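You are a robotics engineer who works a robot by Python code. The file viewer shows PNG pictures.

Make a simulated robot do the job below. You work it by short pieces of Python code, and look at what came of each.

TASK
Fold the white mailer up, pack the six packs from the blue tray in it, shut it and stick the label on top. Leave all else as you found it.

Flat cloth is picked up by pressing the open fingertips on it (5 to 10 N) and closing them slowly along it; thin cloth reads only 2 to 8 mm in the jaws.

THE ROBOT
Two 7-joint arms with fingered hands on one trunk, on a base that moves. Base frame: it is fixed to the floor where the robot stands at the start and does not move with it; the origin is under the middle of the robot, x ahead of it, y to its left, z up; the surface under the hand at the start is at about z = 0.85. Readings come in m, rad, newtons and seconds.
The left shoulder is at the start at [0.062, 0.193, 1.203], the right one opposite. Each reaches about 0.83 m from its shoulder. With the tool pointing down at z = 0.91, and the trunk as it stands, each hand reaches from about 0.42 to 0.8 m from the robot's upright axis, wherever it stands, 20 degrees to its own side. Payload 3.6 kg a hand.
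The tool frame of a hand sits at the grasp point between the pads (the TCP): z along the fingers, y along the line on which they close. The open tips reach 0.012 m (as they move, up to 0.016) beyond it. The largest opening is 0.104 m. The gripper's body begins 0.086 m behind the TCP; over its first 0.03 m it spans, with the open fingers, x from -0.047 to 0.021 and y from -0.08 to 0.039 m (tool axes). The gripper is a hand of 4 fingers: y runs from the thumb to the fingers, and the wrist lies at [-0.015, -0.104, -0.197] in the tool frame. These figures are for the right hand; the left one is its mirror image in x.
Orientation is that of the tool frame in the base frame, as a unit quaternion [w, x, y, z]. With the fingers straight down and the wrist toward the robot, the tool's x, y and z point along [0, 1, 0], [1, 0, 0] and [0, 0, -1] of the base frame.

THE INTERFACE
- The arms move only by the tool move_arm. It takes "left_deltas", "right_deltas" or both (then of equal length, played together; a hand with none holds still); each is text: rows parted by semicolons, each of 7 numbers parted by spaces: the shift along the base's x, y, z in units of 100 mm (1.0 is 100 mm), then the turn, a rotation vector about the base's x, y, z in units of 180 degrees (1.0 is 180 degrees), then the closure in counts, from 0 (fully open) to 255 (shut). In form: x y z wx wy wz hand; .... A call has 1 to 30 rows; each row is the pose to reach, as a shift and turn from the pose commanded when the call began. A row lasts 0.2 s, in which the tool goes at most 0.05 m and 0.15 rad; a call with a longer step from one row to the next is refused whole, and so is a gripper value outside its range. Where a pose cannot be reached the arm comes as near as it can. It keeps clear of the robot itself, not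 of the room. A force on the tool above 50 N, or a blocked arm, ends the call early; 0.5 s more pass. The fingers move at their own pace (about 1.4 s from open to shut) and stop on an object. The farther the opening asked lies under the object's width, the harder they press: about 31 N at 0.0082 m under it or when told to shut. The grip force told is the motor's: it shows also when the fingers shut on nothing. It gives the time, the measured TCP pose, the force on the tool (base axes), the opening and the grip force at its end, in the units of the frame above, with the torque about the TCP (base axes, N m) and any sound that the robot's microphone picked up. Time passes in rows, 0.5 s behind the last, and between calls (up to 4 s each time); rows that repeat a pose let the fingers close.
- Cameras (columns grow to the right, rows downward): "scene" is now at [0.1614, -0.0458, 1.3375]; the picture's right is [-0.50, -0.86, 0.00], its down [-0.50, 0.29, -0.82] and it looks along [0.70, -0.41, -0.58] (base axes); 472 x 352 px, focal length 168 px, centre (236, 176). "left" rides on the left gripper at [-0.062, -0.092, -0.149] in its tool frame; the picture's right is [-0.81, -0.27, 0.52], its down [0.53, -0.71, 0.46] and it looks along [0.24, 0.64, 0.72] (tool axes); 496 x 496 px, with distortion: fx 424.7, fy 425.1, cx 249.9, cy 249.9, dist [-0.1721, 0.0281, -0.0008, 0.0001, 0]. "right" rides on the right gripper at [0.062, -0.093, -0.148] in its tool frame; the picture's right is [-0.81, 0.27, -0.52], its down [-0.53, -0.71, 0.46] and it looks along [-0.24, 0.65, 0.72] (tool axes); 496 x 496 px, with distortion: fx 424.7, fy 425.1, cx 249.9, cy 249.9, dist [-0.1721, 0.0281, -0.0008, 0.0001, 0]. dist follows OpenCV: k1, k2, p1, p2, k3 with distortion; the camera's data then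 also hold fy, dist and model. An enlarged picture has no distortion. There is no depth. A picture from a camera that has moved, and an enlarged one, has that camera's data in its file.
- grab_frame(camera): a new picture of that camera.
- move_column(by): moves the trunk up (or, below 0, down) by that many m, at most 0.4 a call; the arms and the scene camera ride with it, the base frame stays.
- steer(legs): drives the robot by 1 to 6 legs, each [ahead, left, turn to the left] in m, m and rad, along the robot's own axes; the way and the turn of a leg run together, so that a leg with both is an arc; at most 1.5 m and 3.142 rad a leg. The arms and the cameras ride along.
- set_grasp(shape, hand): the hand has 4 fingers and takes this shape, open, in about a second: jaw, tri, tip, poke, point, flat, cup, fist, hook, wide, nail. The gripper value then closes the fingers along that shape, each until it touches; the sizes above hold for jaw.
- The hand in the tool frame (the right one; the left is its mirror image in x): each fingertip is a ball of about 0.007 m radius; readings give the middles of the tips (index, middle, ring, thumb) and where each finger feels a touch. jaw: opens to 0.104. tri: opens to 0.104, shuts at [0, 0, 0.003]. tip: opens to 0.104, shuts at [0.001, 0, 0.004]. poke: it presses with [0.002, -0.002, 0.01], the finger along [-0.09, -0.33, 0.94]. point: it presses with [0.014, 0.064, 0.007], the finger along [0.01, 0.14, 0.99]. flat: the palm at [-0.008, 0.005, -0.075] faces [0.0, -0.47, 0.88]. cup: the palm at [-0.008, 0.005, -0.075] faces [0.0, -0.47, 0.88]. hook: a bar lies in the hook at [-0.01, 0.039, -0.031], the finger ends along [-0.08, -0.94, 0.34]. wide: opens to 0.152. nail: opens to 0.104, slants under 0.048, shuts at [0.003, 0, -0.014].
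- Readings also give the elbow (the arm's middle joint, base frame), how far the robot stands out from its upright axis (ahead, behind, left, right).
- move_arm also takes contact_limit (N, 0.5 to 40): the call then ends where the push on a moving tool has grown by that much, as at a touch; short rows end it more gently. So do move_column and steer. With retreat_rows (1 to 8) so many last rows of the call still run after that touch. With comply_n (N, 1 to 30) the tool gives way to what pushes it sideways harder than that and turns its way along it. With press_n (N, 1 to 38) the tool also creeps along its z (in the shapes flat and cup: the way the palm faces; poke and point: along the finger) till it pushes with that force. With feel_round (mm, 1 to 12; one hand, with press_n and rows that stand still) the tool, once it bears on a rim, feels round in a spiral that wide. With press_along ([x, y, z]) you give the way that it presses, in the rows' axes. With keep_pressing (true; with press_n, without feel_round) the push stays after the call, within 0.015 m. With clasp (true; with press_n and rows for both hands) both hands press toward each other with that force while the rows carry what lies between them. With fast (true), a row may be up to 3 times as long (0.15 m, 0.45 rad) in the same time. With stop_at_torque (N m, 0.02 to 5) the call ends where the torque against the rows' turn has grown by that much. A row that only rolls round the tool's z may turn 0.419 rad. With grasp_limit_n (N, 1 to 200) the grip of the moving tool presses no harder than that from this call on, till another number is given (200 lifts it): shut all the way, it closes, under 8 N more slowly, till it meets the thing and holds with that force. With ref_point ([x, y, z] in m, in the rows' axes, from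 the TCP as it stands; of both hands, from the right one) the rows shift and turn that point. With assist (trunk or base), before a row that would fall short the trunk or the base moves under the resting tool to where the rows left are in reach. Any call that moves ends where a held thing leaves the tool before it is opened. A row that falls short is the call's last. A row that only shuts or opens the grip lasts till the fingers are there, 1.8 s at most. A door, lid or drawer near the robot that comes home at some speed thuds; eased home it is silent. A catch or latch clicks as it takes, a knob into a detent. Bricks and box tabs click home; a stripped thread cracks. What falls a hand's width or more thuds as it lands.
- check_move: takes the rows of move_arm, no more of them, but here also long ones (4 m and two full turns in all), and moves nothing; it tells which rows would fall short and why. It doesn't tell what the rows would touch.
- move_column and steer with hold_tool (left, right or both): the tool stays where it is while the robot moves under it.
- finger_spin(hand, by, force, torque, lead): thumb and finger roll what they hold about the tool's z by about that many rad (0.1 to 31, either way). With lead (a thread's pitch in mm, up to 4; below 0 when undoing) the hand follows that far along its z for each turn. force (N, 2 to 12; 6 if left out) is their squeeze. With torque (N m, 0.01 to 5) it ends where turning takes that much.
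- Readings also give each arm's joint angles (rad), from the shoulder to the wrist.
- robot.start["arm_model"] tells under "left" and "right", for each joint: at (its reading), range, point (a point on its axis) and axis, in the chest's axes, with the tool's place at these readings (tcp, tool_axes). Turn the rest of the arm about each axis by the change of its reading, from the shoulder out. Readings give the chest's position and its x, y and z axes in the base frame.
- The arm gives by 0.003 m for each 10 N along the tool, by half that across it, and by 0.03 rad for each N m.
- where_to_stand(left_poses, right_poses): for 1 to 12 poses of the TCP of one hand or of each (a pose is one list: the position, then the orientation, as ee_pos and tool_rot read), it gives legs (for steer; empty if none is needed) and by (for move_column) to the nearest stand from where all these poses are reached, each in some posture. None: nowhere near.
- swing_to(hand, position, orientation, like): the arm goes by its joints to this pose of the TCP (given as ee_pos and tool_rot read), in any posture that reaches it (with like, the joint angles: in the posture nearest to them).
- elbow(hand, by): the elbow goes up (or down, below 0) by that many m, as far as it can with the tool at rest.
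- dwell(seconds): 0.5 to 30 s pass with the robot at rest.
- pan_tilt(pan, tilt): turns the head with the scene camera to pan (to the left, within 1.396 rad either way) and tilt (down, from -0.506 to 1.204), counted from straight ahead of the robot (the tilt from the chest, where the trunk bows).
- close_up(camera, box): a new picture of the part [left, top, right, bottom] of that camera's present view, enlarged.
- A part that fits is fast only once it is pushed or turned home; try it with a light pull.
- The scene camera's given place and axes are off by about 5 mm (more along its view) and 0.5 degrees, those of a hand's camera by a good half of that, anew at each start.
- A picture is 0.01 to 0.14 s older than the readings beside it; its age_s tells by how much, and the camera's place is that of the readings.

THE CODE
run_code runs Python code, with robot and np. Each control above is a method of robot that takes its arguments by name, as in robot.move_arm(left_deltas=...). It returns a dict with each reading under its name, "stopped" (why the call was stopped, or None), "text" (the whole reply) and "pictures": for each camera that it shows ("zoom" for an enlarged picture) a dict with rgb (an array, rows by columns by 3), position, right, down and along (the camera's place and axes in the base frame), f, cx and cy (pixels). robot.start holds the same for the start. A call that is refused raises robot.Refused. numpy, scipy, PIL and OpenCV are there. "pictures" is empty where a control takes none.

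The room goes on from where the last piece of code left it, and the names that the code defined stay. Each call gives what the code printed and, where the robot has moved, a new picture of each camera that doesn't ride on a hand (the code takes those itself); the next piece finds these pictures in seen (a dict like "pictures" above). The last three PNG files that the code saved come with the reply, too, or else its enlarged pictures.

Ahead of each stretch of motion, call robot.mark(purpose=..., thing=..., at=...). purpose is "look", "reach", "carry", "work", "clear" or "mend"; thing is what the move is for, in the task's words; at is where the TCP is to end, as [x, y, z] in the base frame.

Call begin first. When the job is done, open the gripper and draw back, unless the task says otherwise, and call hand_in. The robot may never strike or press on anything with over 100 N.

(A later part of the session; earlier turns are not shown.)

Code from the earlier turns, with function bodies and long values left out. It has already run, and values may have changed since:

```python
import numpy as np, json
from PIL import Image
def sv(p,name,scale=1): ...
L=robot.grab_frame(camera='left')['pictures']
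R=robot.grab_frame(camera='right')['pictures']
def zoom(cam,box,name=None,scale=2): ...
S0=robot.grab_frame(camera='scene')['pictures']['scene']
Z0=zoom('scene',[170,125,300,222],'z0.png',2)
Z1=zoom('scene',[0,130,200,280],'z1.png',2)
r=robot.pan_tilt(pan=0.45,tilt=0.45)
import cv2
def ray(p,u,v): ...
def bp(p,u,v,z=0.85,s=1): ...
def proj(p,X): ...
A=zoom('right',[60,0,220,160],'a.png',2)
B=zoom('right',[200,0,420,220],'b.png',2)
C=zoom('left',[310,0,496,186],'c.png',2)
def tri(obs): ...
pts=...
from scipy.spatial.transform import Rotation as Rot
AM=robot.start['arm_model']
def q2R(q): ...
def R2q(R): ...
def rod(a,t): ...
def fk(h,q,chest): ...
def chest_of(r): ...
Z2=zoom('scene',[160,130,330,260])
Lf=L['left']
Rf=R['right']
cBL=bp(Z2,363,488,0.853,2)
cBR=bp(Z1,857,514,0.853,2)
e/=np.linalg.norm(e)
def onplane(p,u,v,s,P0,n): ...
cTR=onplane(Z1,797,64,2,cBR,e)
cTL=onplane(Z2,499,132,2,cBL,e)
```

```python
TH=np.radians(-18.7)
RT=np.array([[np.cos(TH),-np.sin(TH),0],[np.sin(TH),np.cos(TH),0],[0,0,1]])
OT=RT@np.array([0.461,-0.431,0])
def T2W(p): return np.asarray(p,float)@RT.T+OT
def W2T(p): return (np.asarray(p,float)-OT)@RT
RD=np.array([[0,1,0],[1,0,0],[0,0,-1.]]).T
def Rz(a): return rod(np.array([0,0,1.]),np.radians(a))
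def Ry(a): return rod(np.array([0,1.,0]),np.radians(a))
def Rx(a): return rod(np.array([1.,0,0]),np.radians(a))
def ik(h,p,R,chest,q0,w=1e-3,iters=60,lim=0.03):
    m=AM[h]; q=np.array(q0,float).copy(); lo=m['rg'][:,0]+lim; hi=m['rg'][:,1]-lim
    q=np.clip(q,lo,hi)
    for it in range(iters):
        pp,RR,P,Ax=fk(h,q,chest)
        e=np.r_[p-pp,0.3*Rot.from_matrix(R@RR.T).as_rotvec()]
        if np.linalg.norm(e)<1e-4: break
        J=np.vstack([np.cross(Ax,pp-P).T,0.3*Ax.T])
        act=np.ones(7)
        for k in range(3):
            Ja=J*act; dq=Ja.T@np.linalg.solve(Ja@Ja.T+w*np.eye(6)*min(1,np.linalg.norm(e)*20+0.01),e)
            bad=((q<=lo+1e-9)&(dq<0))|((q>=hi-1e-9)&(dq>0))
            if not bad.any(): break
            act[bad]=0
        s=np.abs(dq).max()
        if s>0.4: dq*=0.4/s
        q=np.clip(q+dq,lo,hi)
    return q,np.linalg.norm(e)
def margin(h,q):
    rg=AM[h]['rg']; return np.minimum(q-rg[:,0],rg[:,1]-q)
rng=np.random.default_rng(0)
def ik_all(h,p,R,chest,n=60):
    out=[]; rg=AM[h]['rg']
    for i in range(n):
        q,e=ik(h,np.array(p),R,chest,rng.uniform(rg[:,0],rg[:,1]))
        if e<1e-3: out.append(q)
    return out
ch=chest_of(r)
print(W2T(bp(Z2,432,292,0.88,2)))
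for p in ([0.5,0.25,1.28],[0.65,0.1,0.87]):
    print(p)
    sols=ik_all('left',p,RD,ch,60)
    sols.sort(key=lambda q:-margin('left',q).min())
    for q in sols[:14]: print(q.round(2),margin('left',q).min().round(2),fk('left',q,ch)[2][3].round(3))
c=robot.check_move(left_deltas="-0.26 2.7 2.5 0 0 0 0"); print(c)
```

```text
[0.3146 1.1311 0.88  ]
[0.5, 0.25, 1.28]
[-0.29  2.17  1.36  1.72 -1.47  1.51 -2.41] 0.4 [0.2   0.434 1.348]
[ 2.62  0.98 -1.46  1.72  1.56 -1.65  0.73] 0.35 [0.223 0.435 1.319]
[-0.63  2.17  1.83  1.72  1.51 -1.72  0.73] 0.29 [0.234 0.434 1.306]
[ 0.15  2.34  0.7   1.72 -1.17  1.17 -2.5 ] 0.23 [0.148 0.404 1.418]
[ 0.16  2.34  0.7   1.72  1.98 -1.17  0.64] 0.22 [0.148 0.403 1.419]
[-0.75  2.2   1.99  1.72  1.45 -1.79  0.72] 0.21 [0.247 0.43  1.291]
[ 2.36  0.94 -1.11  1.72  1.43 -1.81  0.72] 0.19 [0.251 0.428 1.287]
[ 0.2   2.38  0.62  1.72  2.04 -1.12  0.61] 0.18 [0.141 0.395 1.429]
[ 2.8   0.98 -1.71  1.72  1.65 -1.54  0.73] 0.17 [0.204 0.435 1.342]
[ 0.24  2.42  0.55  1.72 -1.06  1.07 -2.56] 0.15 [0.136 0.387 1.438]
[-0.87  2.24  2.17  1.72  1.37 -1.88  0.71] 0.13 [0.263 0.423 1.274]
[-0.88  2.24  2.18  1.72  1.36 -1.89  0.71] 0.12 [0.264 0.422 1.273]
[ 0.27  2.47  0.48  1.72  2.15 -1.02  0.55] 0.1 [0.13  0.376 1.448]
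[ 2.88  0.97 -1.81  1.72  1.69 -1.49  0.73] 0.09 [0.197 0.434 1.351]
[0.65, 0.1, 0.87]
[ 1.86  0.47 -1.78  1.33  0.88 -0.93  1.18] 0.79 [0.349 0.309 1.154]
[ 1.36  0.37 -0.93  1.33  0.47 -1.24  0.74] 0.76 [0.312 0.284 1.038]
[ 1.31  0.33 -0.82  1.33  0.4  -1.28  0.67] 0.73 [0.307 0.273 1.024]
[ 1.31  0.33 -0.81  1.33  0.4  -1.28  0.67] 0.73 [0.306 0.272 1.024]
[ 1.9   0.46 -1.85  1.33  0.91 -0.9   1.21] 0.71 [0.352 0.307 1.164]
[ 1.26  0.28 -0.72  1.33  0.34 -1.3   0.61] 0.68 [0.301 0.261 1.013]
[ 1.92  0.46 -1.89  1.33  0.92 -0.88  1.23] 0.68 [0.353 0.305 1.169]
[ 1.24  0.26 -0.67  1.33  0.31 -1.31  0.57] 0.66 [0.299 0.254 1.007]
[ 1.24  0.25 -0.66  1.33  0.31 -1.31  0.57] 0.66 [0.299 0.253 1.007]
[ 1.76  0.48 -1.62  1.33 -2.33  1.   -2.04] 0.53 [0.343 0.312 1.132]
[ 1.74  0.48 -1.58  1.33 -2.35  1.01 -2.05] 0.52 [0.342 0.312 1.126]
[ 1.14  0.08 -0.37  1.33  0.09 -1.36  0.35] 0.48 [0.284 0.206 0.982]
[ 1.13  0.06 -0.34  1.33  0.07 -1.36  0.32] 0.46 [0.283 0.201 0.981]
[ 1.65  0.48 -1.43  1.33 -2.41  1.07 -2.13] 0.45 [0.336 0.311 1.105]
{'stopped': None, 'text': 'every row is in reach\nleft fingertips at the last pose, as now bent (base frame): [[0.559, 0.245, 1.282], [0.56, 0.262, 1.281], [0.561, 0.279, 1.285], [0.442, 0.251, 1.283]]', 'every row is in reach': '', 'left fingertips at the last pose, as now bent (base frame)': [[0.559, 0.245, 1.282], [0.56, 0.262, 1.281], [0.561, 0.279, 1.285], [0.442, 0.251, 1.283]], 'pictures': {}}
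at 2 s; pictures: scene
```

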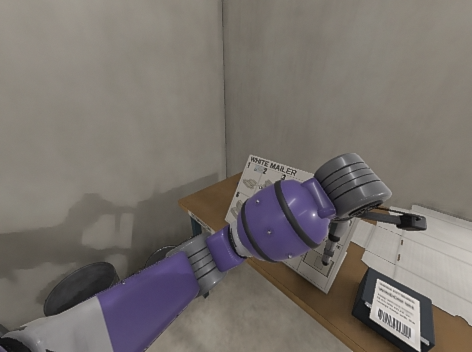

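```python
ST={'r':r}; GR={'left':0,'right':0}; CMD={}
def sync(h=None):
    r=ST['r']
    for k in ([h] if h else ['left','right']):
        CMD[k]=(W2T(r[k+'_ee_pos']),RT.T@q2R(r[k+'_tool_rot']))
def meas(h):
    r=ST['r']; return W2T(r[h+'_ee_pos']),RT.T@q2R(r[h+'_tool_rot'])
def tips(h):
    p,R=meas(h); return p+np.array(ST['r'][h+'_fingertips'])@R.T
def upd(r,show=True):
    if 'left_ee_pos' in r: ST['r']=r
    if show: rep(r)
    return r
def rep(r=None):
    r=r or ST['r']
    known=['ee_pos','tool_rot','contact_force','wrist_torque','width','gripper_force','shape','fingertips','joint angles','elbow']
    std=[h+'_'+k for h in('left','right') for k in known]+['time','trunk travel','robot x','stands out','chest','head pan']
    for l in r['text'].split('\n'):
        if not any(l.startswith(s) for s in std): print('  >>',l)
    print('t',r['time'],'stopped',r['stopped'])
    for h in ('left','right'):
        p,R=meas(h)
        print(h[0].upper(),'p',p.round(4),'F',(np.array(r[h+'_contact_force'])@RT).round(1),'w',r[h+'_width'],'g',r[h+'_gripper_force'],'q',np.round(r[h+'_joint angles'],2),'elb',W2T(r[h+'_elbow']).round(2))
def slerp(R0,R1,t): return Rot.from_rotvec(t*Rot.from_matrix(R1@R0.T).as_rotvec()).as_matrix()@R0
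def dense(wps,step=0.04,rstep=0.13):
    # wps: dict hand-> list of (p,R,g), equal length; starts from CMD
    hs=list(wps); n=len(wps[hs[0]]); prev={h:(CMD[h][0],CMD[h][1],GR[h]) for h in hs}; out={h:[] for h in hs}
    for i in range(n):
        k=1; cur={}
        for h in hs:
            p,R,g=wps[h][i]; p=prev[h][0] if p is None else np.array(p,float); R=prev[h][1] if R is None else R; g=prev[h][2] if g is None else g
            cur[h]=(p,R,g)
            k=max(k,int(np.ceil(np.linalg.norm(p-prev[h][0])/step-1e-6)),int(np.ceil(Rot.from_matrix(R@prev[h][1].T).magnitude()/rstep-1e-6)))
        for h in hs:
            for j in range(1,k+1):
                t=j/k; out[h].append((prev[h][0]*(1-t)+cur[h][0]*t,slerp(prev[h][1],cur[h][1],t),prev[h][2]*(1-t)+cur[h][2]*t))
        prev=cur
    return out
def rows(h,seq):
    p0,R0=CMD[h]; o=[]
    for p,R,g in seq:
        d=RT@(p-p0)*10; w=RT@Rot.from_matrix(R@R0.T).as_rotvec()/np.pi
        o.append(' '.join('%.5f'%x for x in np.r_[d,w])+' %d'%int(round(g)))
    return '; '.join(o)
def play(seqs,show=True,**kw):
    n=len(next(iter(seqs.values()))); r=None
    nch=int(np.ceil(n/30)); sz=int(np.ceil(n/nch))
    for i in range(0,n,sz):
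        part={h:s[i:i+sz] for h,s in seqs.items()}
        r=robot.move_arm(**{h+'_deltas':rows(h,s) for h,s in part.items()},**kw); ST['r']=r
        for h,s in part.items(): CMD[h]=(s[-1][0],s[-1][1]); GR[h]=int(round(s[-1][2]))
        if r['stopped']:
            for h in part: sync(h)
            break
    if show: rep(r)
    return r
def go(left=None,right=None,step=0.04,rstep=0.13,show=True,**kw):
    w={h:v for h,v in(('left',left),('right',right)) if v is not None}
    return play(dense(w,step,rstep),show,**kw)
def chk(left=None,right=None,step=0.05,rstep=0.15):
    w={h:v for h,v in(('left',left),('right',right)) if v is not None}
    s=dense(w,step,rstep); print(robot.check_move(**{h+'_deltas':rows(h,v[:30]) for h,v in s.items()})['text'])
def mark(purpose,thing,p): robot.mark(purpose=purpose,thing=thing,at=[round(float(x),4) for x in T2W(p)])
sync()
pl=W2T([0.42,0.36,1.08])
mark('look','instruction card',pl)
r=go(left=[(pl,None,0)])
print(r['chest position'],r['stands out'])
```

```text
>> left joints allow a turn about the tool's z of: [3.491, -0.873]
t 4.2 stopped None
L p [-0.1771  0.907   1.0795] F [-0.7 -0.5  0.2] w 0.1037 g 0.0 q [ 1.3   1.7  -0.65  2.22  1.41 -1.15  0.62] elb [-0.57  0.93  1.24]
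R p [0.0149 0.1739 1.044 ] F [-0.2  0.  -0.6] w 0.1035 g 0.0 q [ 0.49  2.56 -0.69  2.3   0.04  0.04  2.23] elb [-0.27  0.09  1.45]
[0.0442, -0.0014, 1.2126] [0.497, 0.26, 0.573, 0.492]
at 4 s; pictures: scene
```

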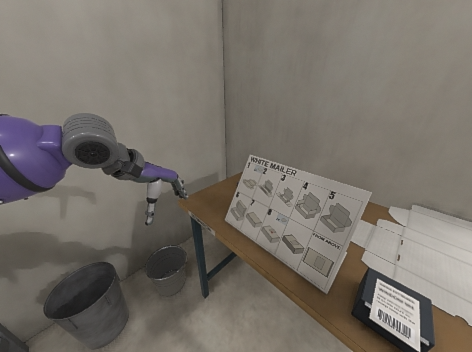

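```python
def rectify(zs,O,ex,ey,w,h,ppm):
    xs,ys=np.meshgrid(np.arange(int(w*ppm))/ppm,np.arange(int(h*ppm))/ppm)
    X=O+xs.reshape(-1,1)*ex+ys.reshape(-1,1)*ey
    out=np.zeros((xs.size,3),np.uint8)
    for z in zs:
        uv=proj(z,X).astype(np.float32); H,W=z['rgb'].shape[:2]
        im=cv2.remap(z['rgb'].astype(np.uint8),uv[:,0].reshape(xs.shape),uv[:,1].reshape(xs.shape),cv2.INTER_CUBIC).reshape(-1,3)
        ok=(uv[:,0]>1)&(uv[:,0]<W-2)&(uv[:,1]>1)&(uv[:,1]<H-2)&((X-z['position'])@z['along']>0)
        out[ok]=im[ok]
    return out.reshape(xs.shape+(3,))
zs=[seen['scene']]+[zoom('scene',[x,y,x+79,y+59]) for x in (220,262,300) for y in (150,195,238)]
ex=(cTR-cTL)/np.linalg.norm(cTR-cTL); ey=(cBL-cTL)/np.linalg.norm(cBL-cTL)
im=rectify(zs,cTL-0.005*ex,ex,ey,0.44,0.32,3600)
Image.fromarray(np.clip(im*1.4,0,255).astype(np.uint8)).save('card.png')
```

```text
at 4 s; pictures: card.png
```

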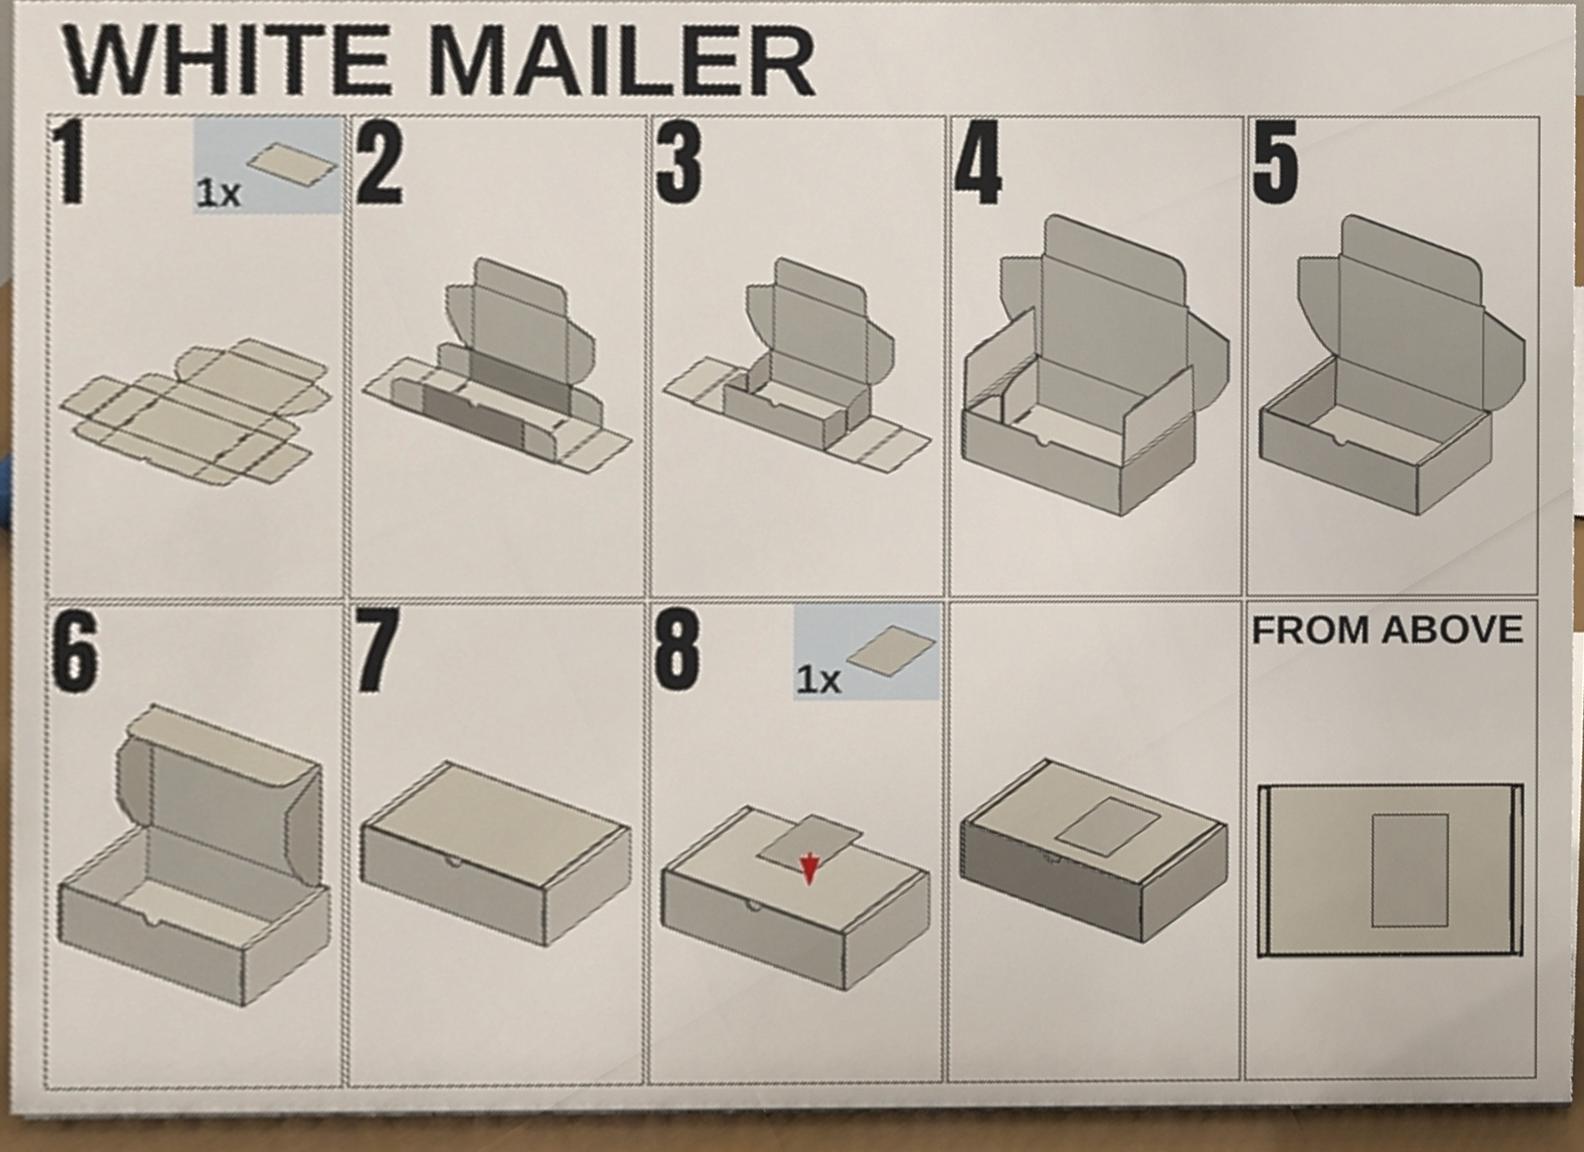

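```python
SL=seen['scene']
mark('look','table legs and free floor',CMD['right'][0])
r=upd(robot.pan_tilt(pan=-0.5,tilt=1.0),False)
S2=robot.grab_frame(camera='scene')['pictures']['scene']; sv(S2,'a.png',2.5); print(S2['position'],S2['along'])
sv(S0,'b.png',2.5)
```

```text
[ 0.1457 -0.0343  1.3068] [ 0.4751 -0.2591 -0.8409]
at 6 s; pictures: scene, a.png, b.png
```

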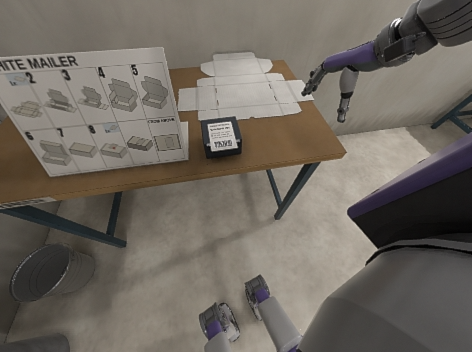

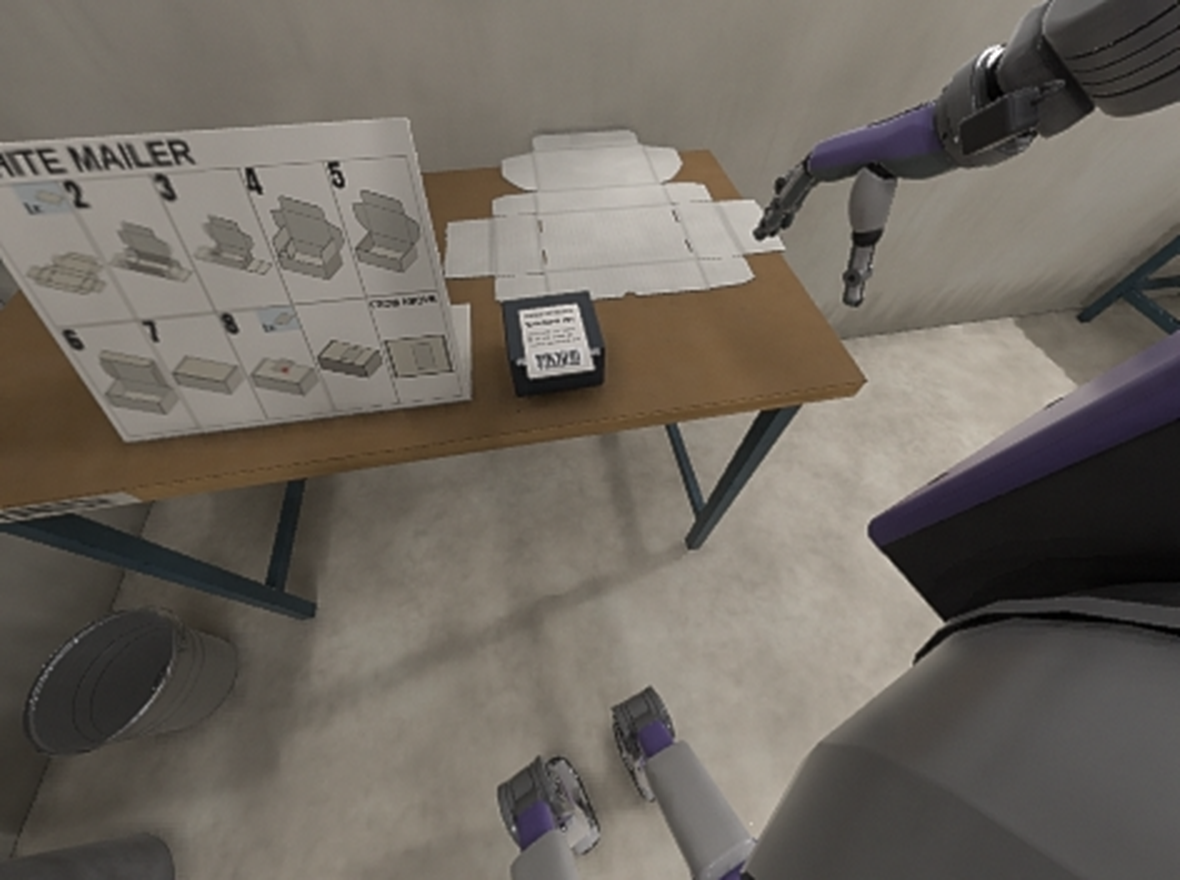

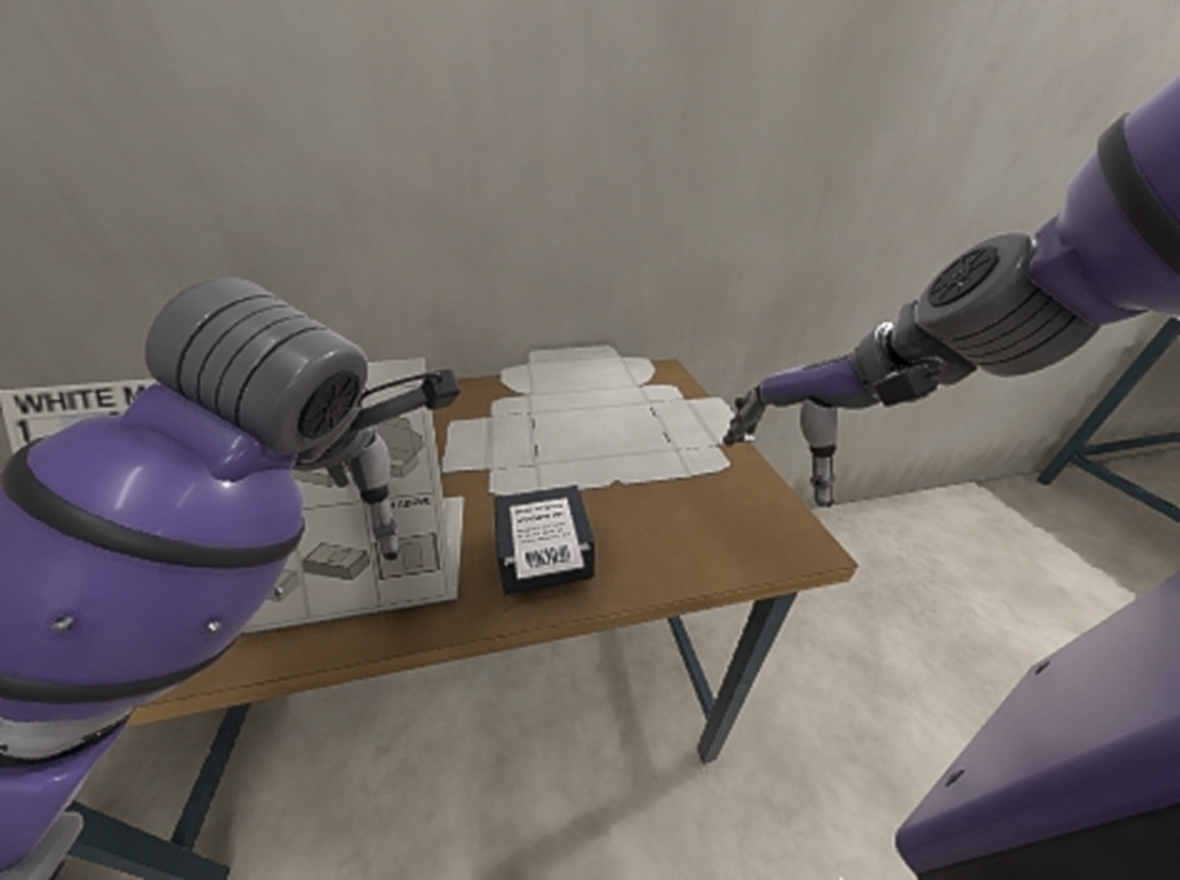

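```python
for n,(u,v) in dict(legFR=(694,548),legFL=(312,617),wall1=(845,338),wall2=(1075,310),otherleg=(1085,320),lwall=(50,757),lwall2=(150,510)).items(): print(n,W2T(bp(S2,u,v,0,2.5)))
for n,(u,v) in dict(legFR=(707,761),wall1=(830,508),wall2=(1035,472),otherleg=(1047,484)).items(): print(n,W2T(bp(S0,u,v,0,2.5)))
print('feet',bp(S2,555,757,0.02,2.5),bp(S2,595,850,0.02,2.5),'knees',bp(S2,640,690,0.45,2.5),bp(S2,520,770,0.45,2.5))
print('corner',W2T(bp(S2,866,379,0.85,2.5)),W2T(bp(S2,709,150,0.85,2.5)))
Zs=[zoom('scene',[x,y,x+79,y+59]) for x in (170,240) for y in (45,75)]
ex=RT@np.array([0,-1.,0]); ey=RT@np.array([-1.,0,0])
im=rectify([S2]+Zs,T2W([0.85,0.65,0.853]),ex,ey,0.75,0.7,1600)
Image.fromarray(im).save('a.png')
Rz_=[zoom('right',[x,y,x+170,y+170]) for x in (60,200) for y in (0,130)]
im=rectify([Rf]+Rz_,T2W([0.85,0.65,0.853]),ex,ey,0.75,0.7,1600)
Image.fromarray(im).save('b.png')
```

```text
legFR [0.0592 0.0461 0.    ]
legFL [0.0531 1.2009 0.    ]
wall1 [ 0.8471 -0.8885  0.    ]
wall2 [ 0.8337 -2.0213  0.    ]
otherleg [ 0.767  -2.0132  0.    ]
lwall [-0.1758  1.7839  0.    ]
lwall2 [0.4953 1.7928 0.    ]
legFR [0.0545 0.0517 0.    ]
wall1 [ 0.8248 -0.8868 -0.    ]
wall2 [ 0.8429 -2.0485  0.    ]
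otherleg [ 0.759  -2.0108  0.    ]
feet [0.1037 0.0861 0.02  ] [-0.0887  0.0808  0.02  ] knees [ 0.131 -0.126  0.45 ] [0.1296 0.1027 0.45  ]
corner [ 0.0117 -0.0098  0.85  ] [ 0.7169 -0.0142  0.85  ]
at 6 s; pictures: a.png, b.png
```

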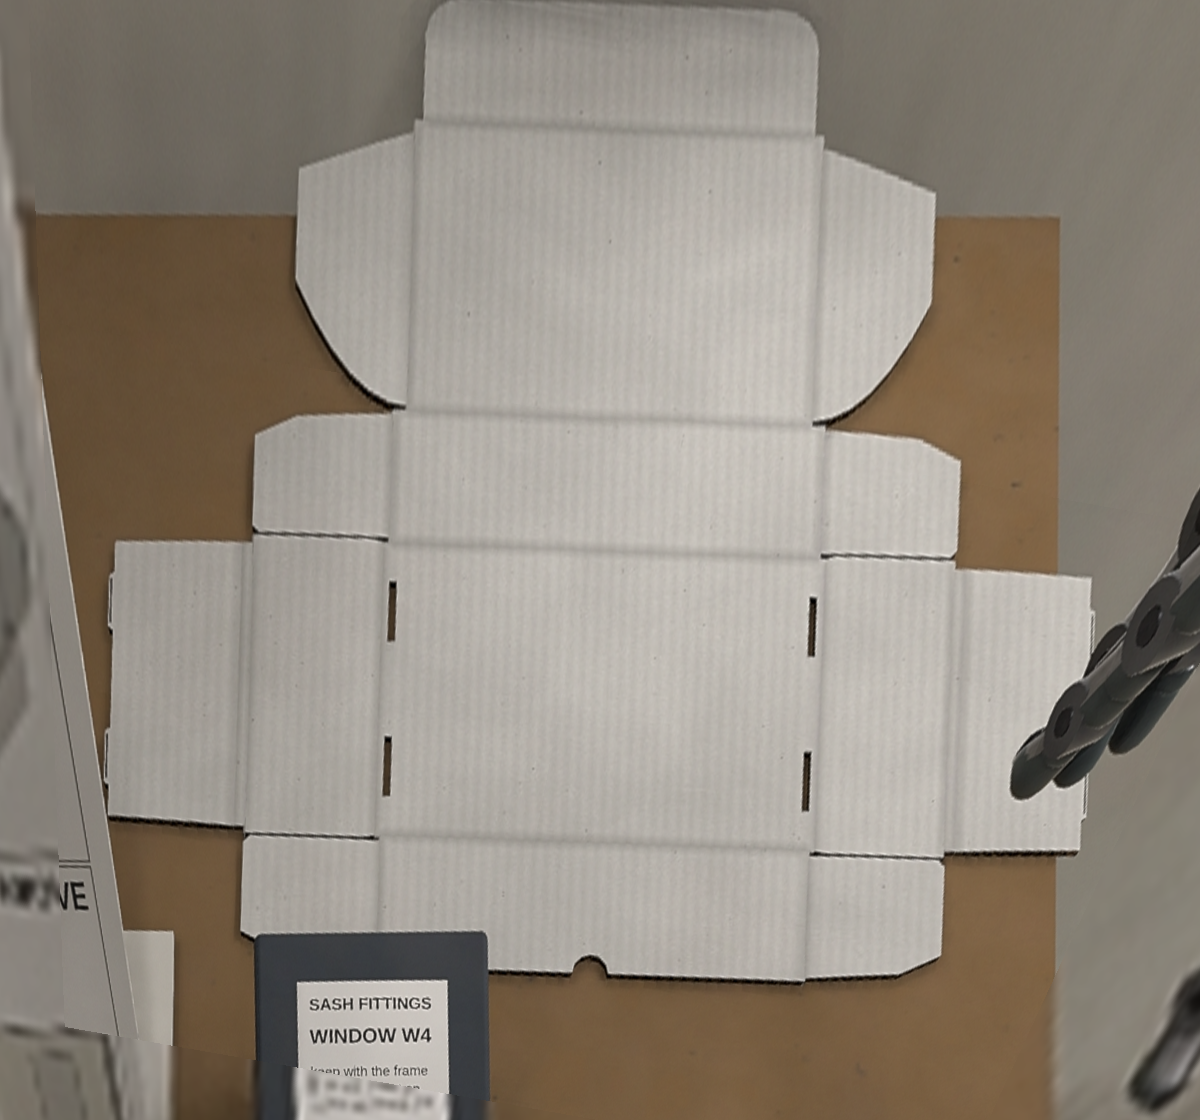

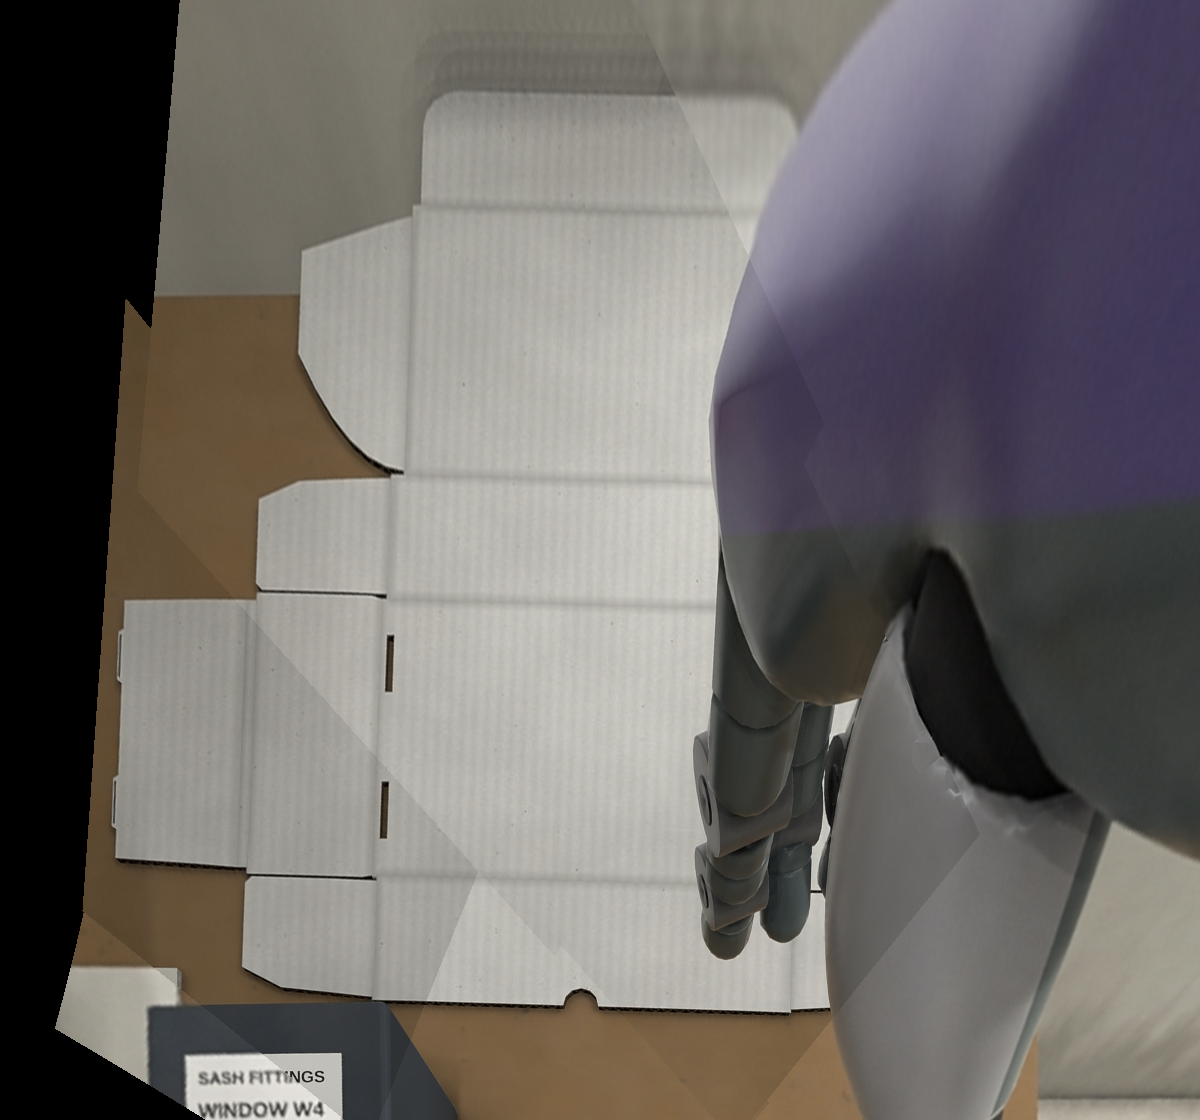

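```python
def chestT(U,V,hd,dx=0.0404,z=1.212,bow=25):
    R=Rz(hd); return np.array([U,V,0])+R@np.array([dx,0,z]), R@Ry(bow)
def frame(z,y):
    z=np.array(z,float); z/=np.linalg.norm(z); y=np.array(y,float); y-=z*(y@z); y/=np.linalg.norm(y); return np.stack([np.cross(y,z),y,z],1)
def best(h,p,R,ch,n=10):
    s=ik_all(h,p,R,ch,n)
    if not s: return -1
    return max(margin(h,q).min() for q in s)
Cb=np.array([0.29,0.095,0.853])
keys={
'drag0':('left',np.array([0.40,0.33,0.86]),Rz(-45)@RD),
'hold':('left',Cb+[0,0.05,0.01],Rz(-60)@RD),
'fw0':('right',Cb+[-0.165,-0.115,0],Rz(20)@Ry(-55)@RD),
'fw1':('right',Cb+[-0.05,-0.115,0.06],Rz(20)@RD),
'bw0':('right',Cb+[0.23,-0.125,0],frame([0,1,0],[0,0,-1])),
'bw1':('right',Cb+[0.04,-0.125,0.13],frame([0,1,0],[1,0,0.2])),
'rr0':('right',Cb+[0,-0.2,0.1],Rz(90)@RD),
'rr1':('right',Cb+[0,-0.13,0.03],Rz(90)@RD),
'lr0':('left',Cb+[0,0.28,0.01],Rz(-90)@RD),
'lr1':('left',Cb+[0,0.13,0.03],Rz(-90)@RD),
}
for st in [(-0.25,0.1,0),(-0.18,0.1,0),(-0.2,-0.05,15),(-0.18,-0.12,30),(-0.1,-0.25,45)]:
    ch=chestT(*st); print(st,{k:round(float(best(h,p,R,ch)),2) for k,(h,p,R) in keys.items()})
```

```text
(-0.25, 0.1, 0) {'drag0': 0.9, 'hold': 0.87, 'fw0': 0.38, 'fw1': 0.42, 'bw0': -1.0, 'bw1': 0.8, 'rr0': 0.2, 'rr1': 0.51, 'lr0': 0.77, 'lr1': 0.7}
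(-0.18, 0.1, 0) {'drag0': 1.11, 'hold': 0.36, 'fw0': 0.32, 'fw1': 0.16, 'bw0': -1.0, 'bw1': 0.38, 'rr0': 0.46, 'rr1': 0.78, 'lr0': 0.6, 'lr1': 0.84}
(-0.2, -0.05, 15) {'drag0': -1.0, 'hold': 0.03, 'fw0': 0.38, 'fw1': 0.21, 'bw0': -1.0, 'bw1': 0.68, 'rr0': 0.64, 'rr1': 0.61, 'lr0': -1.0, 'lr1': 0.56}
(-0.18, -0.12, 30) {'drag0': -1.0, 'hold': 0.72, 'fw0': 0.45, 'fw1': 0.13, 'bw0': 0.53, 'bw1': 0.49, 'rr0': 0.05, 'rr1': 0.53, 'lr0': -1.0, 'lr1': 0.33}
(-0.1, -0.25, 45) {'drag0': -1.0, 'hold': 0.67, 'fw0': 0.37, 'fw1': 0.21, 'bw0': 1.18, 'bw1': 0.3, 'rr0': 0.1, 'rr1': 0.33, 'lr0': -1.0, 'lr1': -1.0}
at 6 s; pictures: none, as the robot has not moved
```

```python
Cb=np.array([0.29,0.105,0.853])
keys={
'drag0':('left',np.array([0.39,0.30,0.86]),Rz(0)@RD),
'hold':('left',Cb+[-0.01,0.02,0.01],Rz(0)@RD),
'hold2':('left',Cb+[0.02,0.02,0.01],Rz(-30)@RD),
'bw0':('right',Cb+[0.235,-0.135,0],frame([0,1,0],[0,0,-1])),
'bwa':('right',Cb+[0.235,-0.22,0],frame([0,1,0],[0,0,-1])),
'bw1':('right',Cb+[0.02,-0.135,0.125],frame([0,1,0],[1,0,0.2])),
'fw1':('right',Cb+[-0.05,-0.12,0.06],Rz(30)@RD),
'fw0':('right',Cb+[-0.16,-0.12,0.0],Rz(30)@RD),
}
for st in [(-0.14,-0.08,20),(-0.12,-0.05,25),(-0.16,-0.12,30),(-0.13,-0.2,35),(-0.16,-0.2,35)]:
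    ch=chestT(*st); o={}
    for k,(h,p,R) in keys.items():
        wr=p+R@np.array([0.015 if h=='left' else -0.015,-0.104,-0.197]); sh=fk(h,AM[h]['q0'],ch)[2][1]
        o[k]=(round(float(best(h,p,R,ch)),2),round(float(np.linalg.norm(wr-sh)),2))
    print(st,o)
def pose7(p,R): return [float(x) for x in T2W(p)]+R2q(RT@R)
w=robot.where_to_stand(left_poses=[pose7(p,R) for h,p,R in keys.values() if h=='left'],right_poses=[pose7(p,R) for h,p,R in keys.values() if h=='right']); print(w['text'])
```

```text
(-0.14, -0.08, 20) {'drag0': (1.05, 0.5), 'hold': (0.44, 0.36), 'hold2': (0.49, 0.41), 'bw0': (0.67, 0.58), 'bwa': (0.6, 0.59), 'bw1': (0.4, 0.35), 'fw1': (0.05, 0.26), 'fw0': (-1.0, 0.23)}
(-0.12, -0.05, 25) {'drag0': (0.15, 0.49), 'hold': (0.43, 0.35), 'hold2': (0.64, 0.4), 'bw0': (0.97, 0.55), 'bwa': (0.53, 0.56), 'bw1': (0.32, 0.33), 'fw1': (-1.0, 0.21), 'fw0': (-1.0, 0.2)}
(-0.16, -0.12, 30) {'drag0': (0.65, 0.57), 'hold': (0.68, 0.41), 'hold2': (0.55, 0.47), 'bw0': (0.73, 0.58), 'bwa': (0.71, 0.58), 'bw1': (0.39, 0.35), 'fw1': (0.08, 0.26), 'fw0': (-1.0, 0.24)}
(-0.13, -0.2, 35) {'drag0': (0.47, 0.6), 'hold': (0.04, 0.42), 'hold2': (0.92, 0.49), 'bw0': (1.01, 0.55), 'bwa': (1.05, 0.54), 'bw1': (0.34, 0.33), 'fw1': (0.13, 0.29), 'fw0': (0.17, 0.29)}
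(-0.16, -0.2, 35) {'drag0': (-1.0, 0.62), 'hold': (0.85, 0.45), 'hold2': (0.57, 0.51), 'bw0': (0.76, 0.58), 'bwa': (0.85, 0.57), 'bw1': (0.38, 0.35), 'fw1': (0.24, 0.31), 'fw0': (0.19, 0.29)}
legs: [[0.15, -0.75, 0.0]]
by: -0.1
at 6 s; pictures: scene
```

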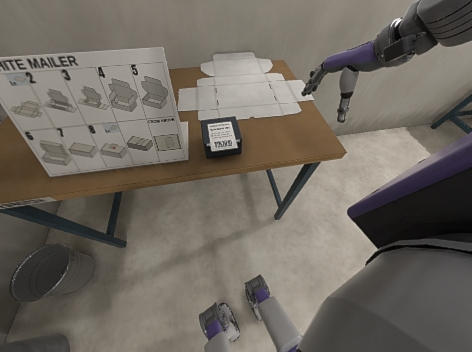

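```python
def robotT():
    x,y,h=ST['r']['robot x, y, heading']; p=W2T([x,y,0]); return np.array([p[0],p[1],np.degrees(h-TH)])
def leg_to(U,V,hd,frm=None):
    c=robotT() if frm is None else np.array(frm,float); d=(Rz(-c[2])@np.array([U-c[0],V-c[1],0])); th=hd-c[2]
    d=Rz(-th/2)@d/np.sinc(np.radians(th)/2/np.pi)
    return [round(float(d[0]),4),round(float(d[1]),4),round(float(np.radians(th)),4)]
print(robotT()); lg=leg_to(-0.13,-0.17,30); print(lg)
mark('reach','white mailer',[0.05,0.35,1.08])
r=upd(robot.steer(legs=[lg]),False); print(robotT())
r=upd(robot.pan_tilt(pan=0.05,tilt=0.85)); sync()
print(robotT(),r['chest position'],r['stands out'])
S3=robot.grab_frame(camera='scene')['pictures']['scene']; sv(S3,'a.png',2.5)
L3=robot.grab_frame(camera='left')['pictures']['left']; sv(L3,'b.png',1.6)
R3=robot.grab_frame(camera='right')['pictures']['right']; sv(R3,'c.png',1.6)
```

```text
[-0.4566  0.4309 18.5281]
[0.0509, -0.6832, 0.2002]
[-0.2154 -0.0459 27.409 ]
  >> stops so far: 1
t 16.6 stopped None
L p [-0.0084  0.4693  1.0789] F [0.5 0.3 0.3] w 0.1037 g 0.0 q [ 1.3   1.7  -0.65  2.22  1.4  -1.16  0.62] elb [-0.39  0.43  1.23]
R p [ 0.2957 -0.2243  1.0442] F [-0.   0.4  0.4] w 0.1035 g 0.0 q [ 0.49  2.56 -0.69  2.3   0.04  0.04  2.23] elb [ 0.02 -0.35  1.46]
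[-0.2154 -0.0459 27.409 ] [0.1249, -0.5231, 1.2127] [0.497, 0.26, 0.573, 0.492]
at 17 s; pictures: scene, a.png, b.png, c.png
```

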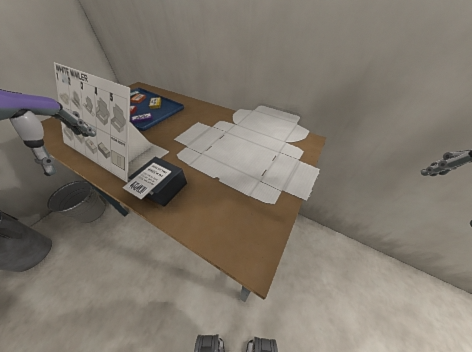

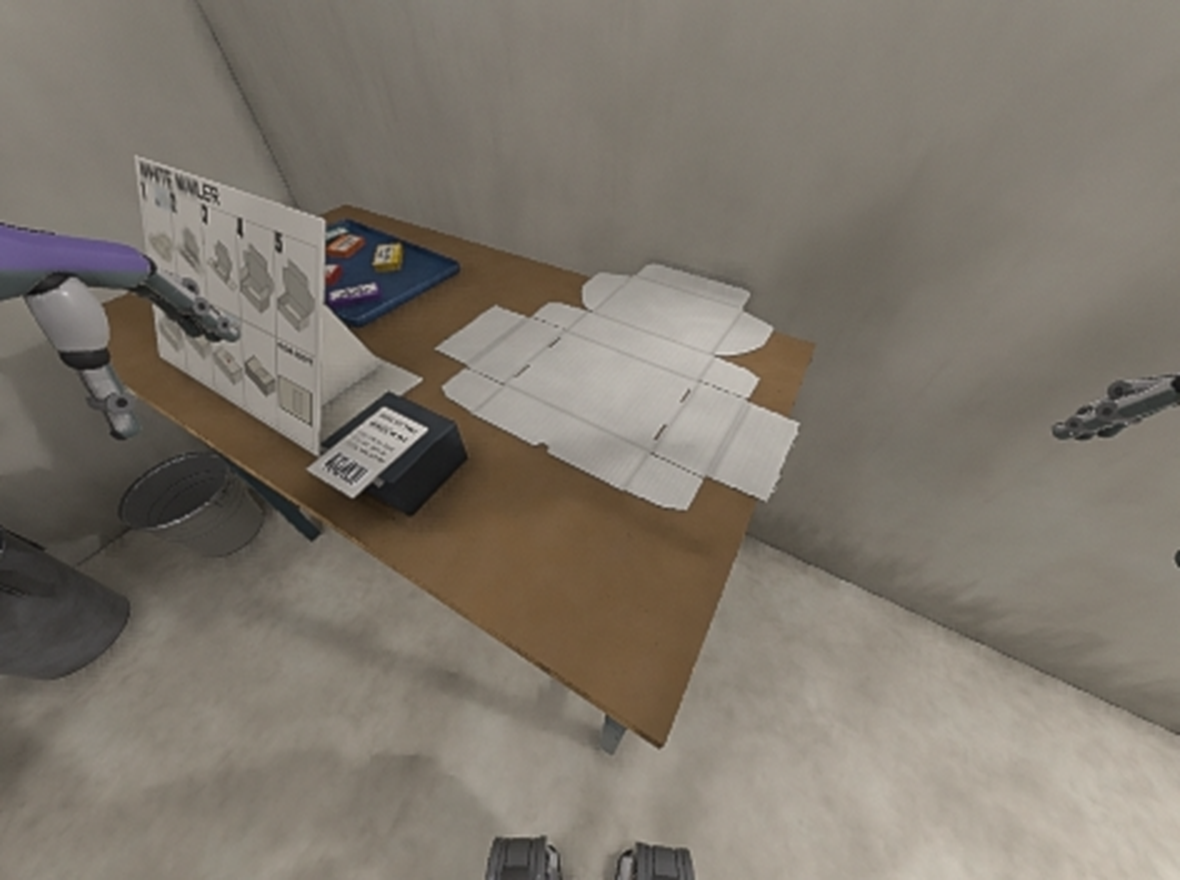

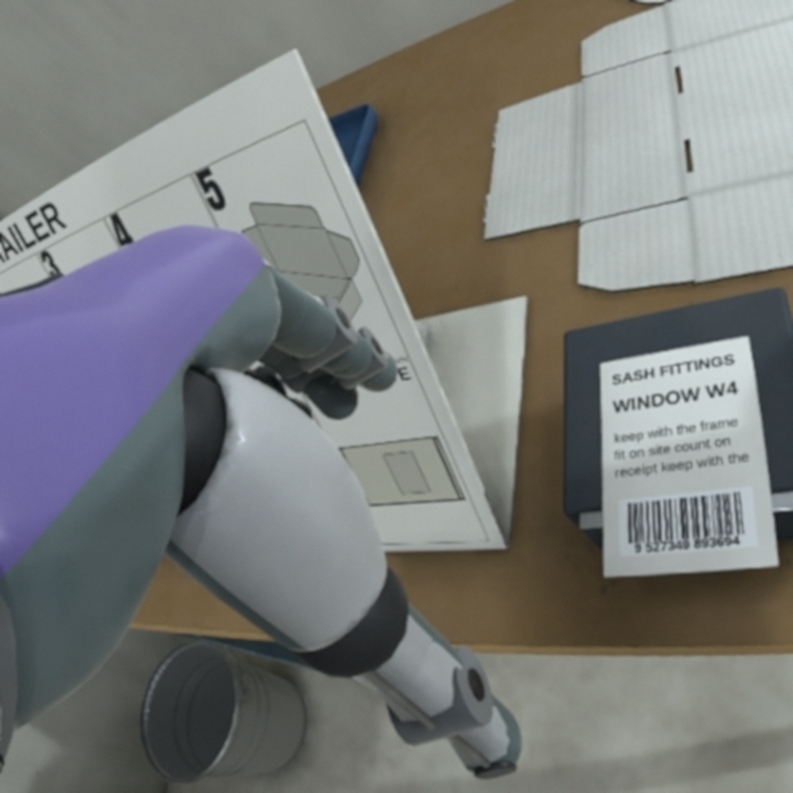

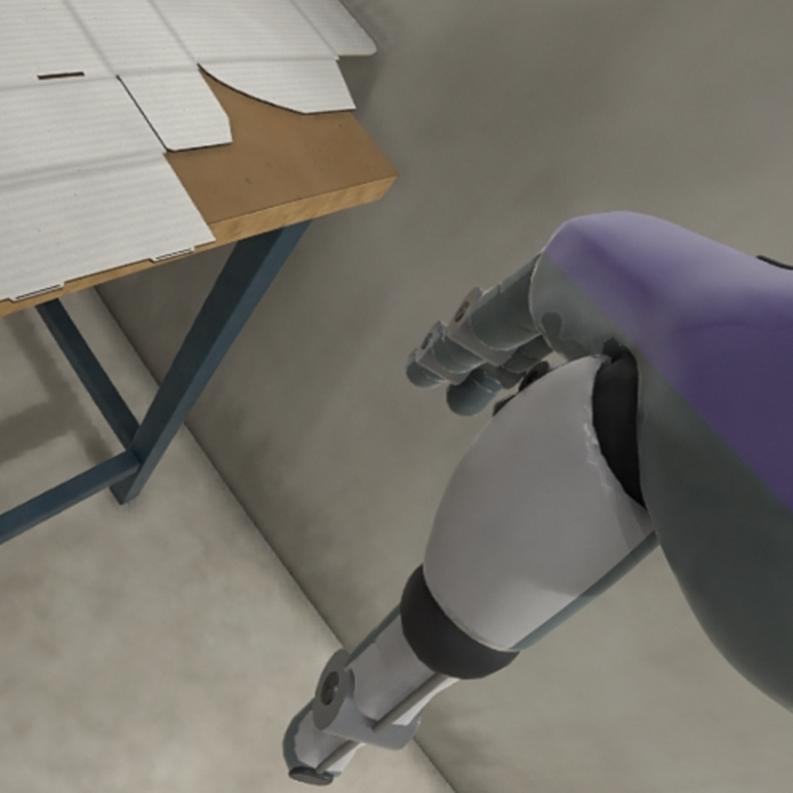

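```python
Z3s=[zoom('scene',[x,y,x+79,y+59]) for x in (170,210,250) for y in (100,130,160)]
L3s=[zoom('left',[x,y,x+125,y+125]) for x in (285,371) for y in (0,80)]
R3s=[zoom('right',[x,y,x+140,y+140]) for x in (0,115) for y in (0,70)]
exT=RT@np.array([0,-1.,0]); eyT=RT@np.array([-1.,0,0])
im=rectify([S3]+Z3s,T2W([0.85,0.65,0.853]),exT,eyT,0.75,0.7,1600); Image.fromarray(im).save('a.png')
ZT=zoom('scene',[115,78,194,137],'b.png',2)
for n,X in dict(cardTR=cTR,cardBR=cBR,cardTL=cTL,disp=[0.6005,-0.1503,0.929],disp2=[0.5601,-0.2607,0.9331]).items(): print(n,proj(S3,X)*2.5,proj(L3,X)*1.6)
```

```text
cardTR [[332.1128 222.5891]] [[283.2017  33.6465]]
cardBR [[327.7119 458.9868]] [[503.9111 543.5691]]
cardTL [[149.2364 160.3389]] [[-88.302  265.3066]]
disp [[391.0972 395.349 ]] [[562.1531 333.4705]]
disp2 [[454.2987 426.696 ]] [[785.9414 290.4031]]
at 17 s; pictures: a.png, b.png
```

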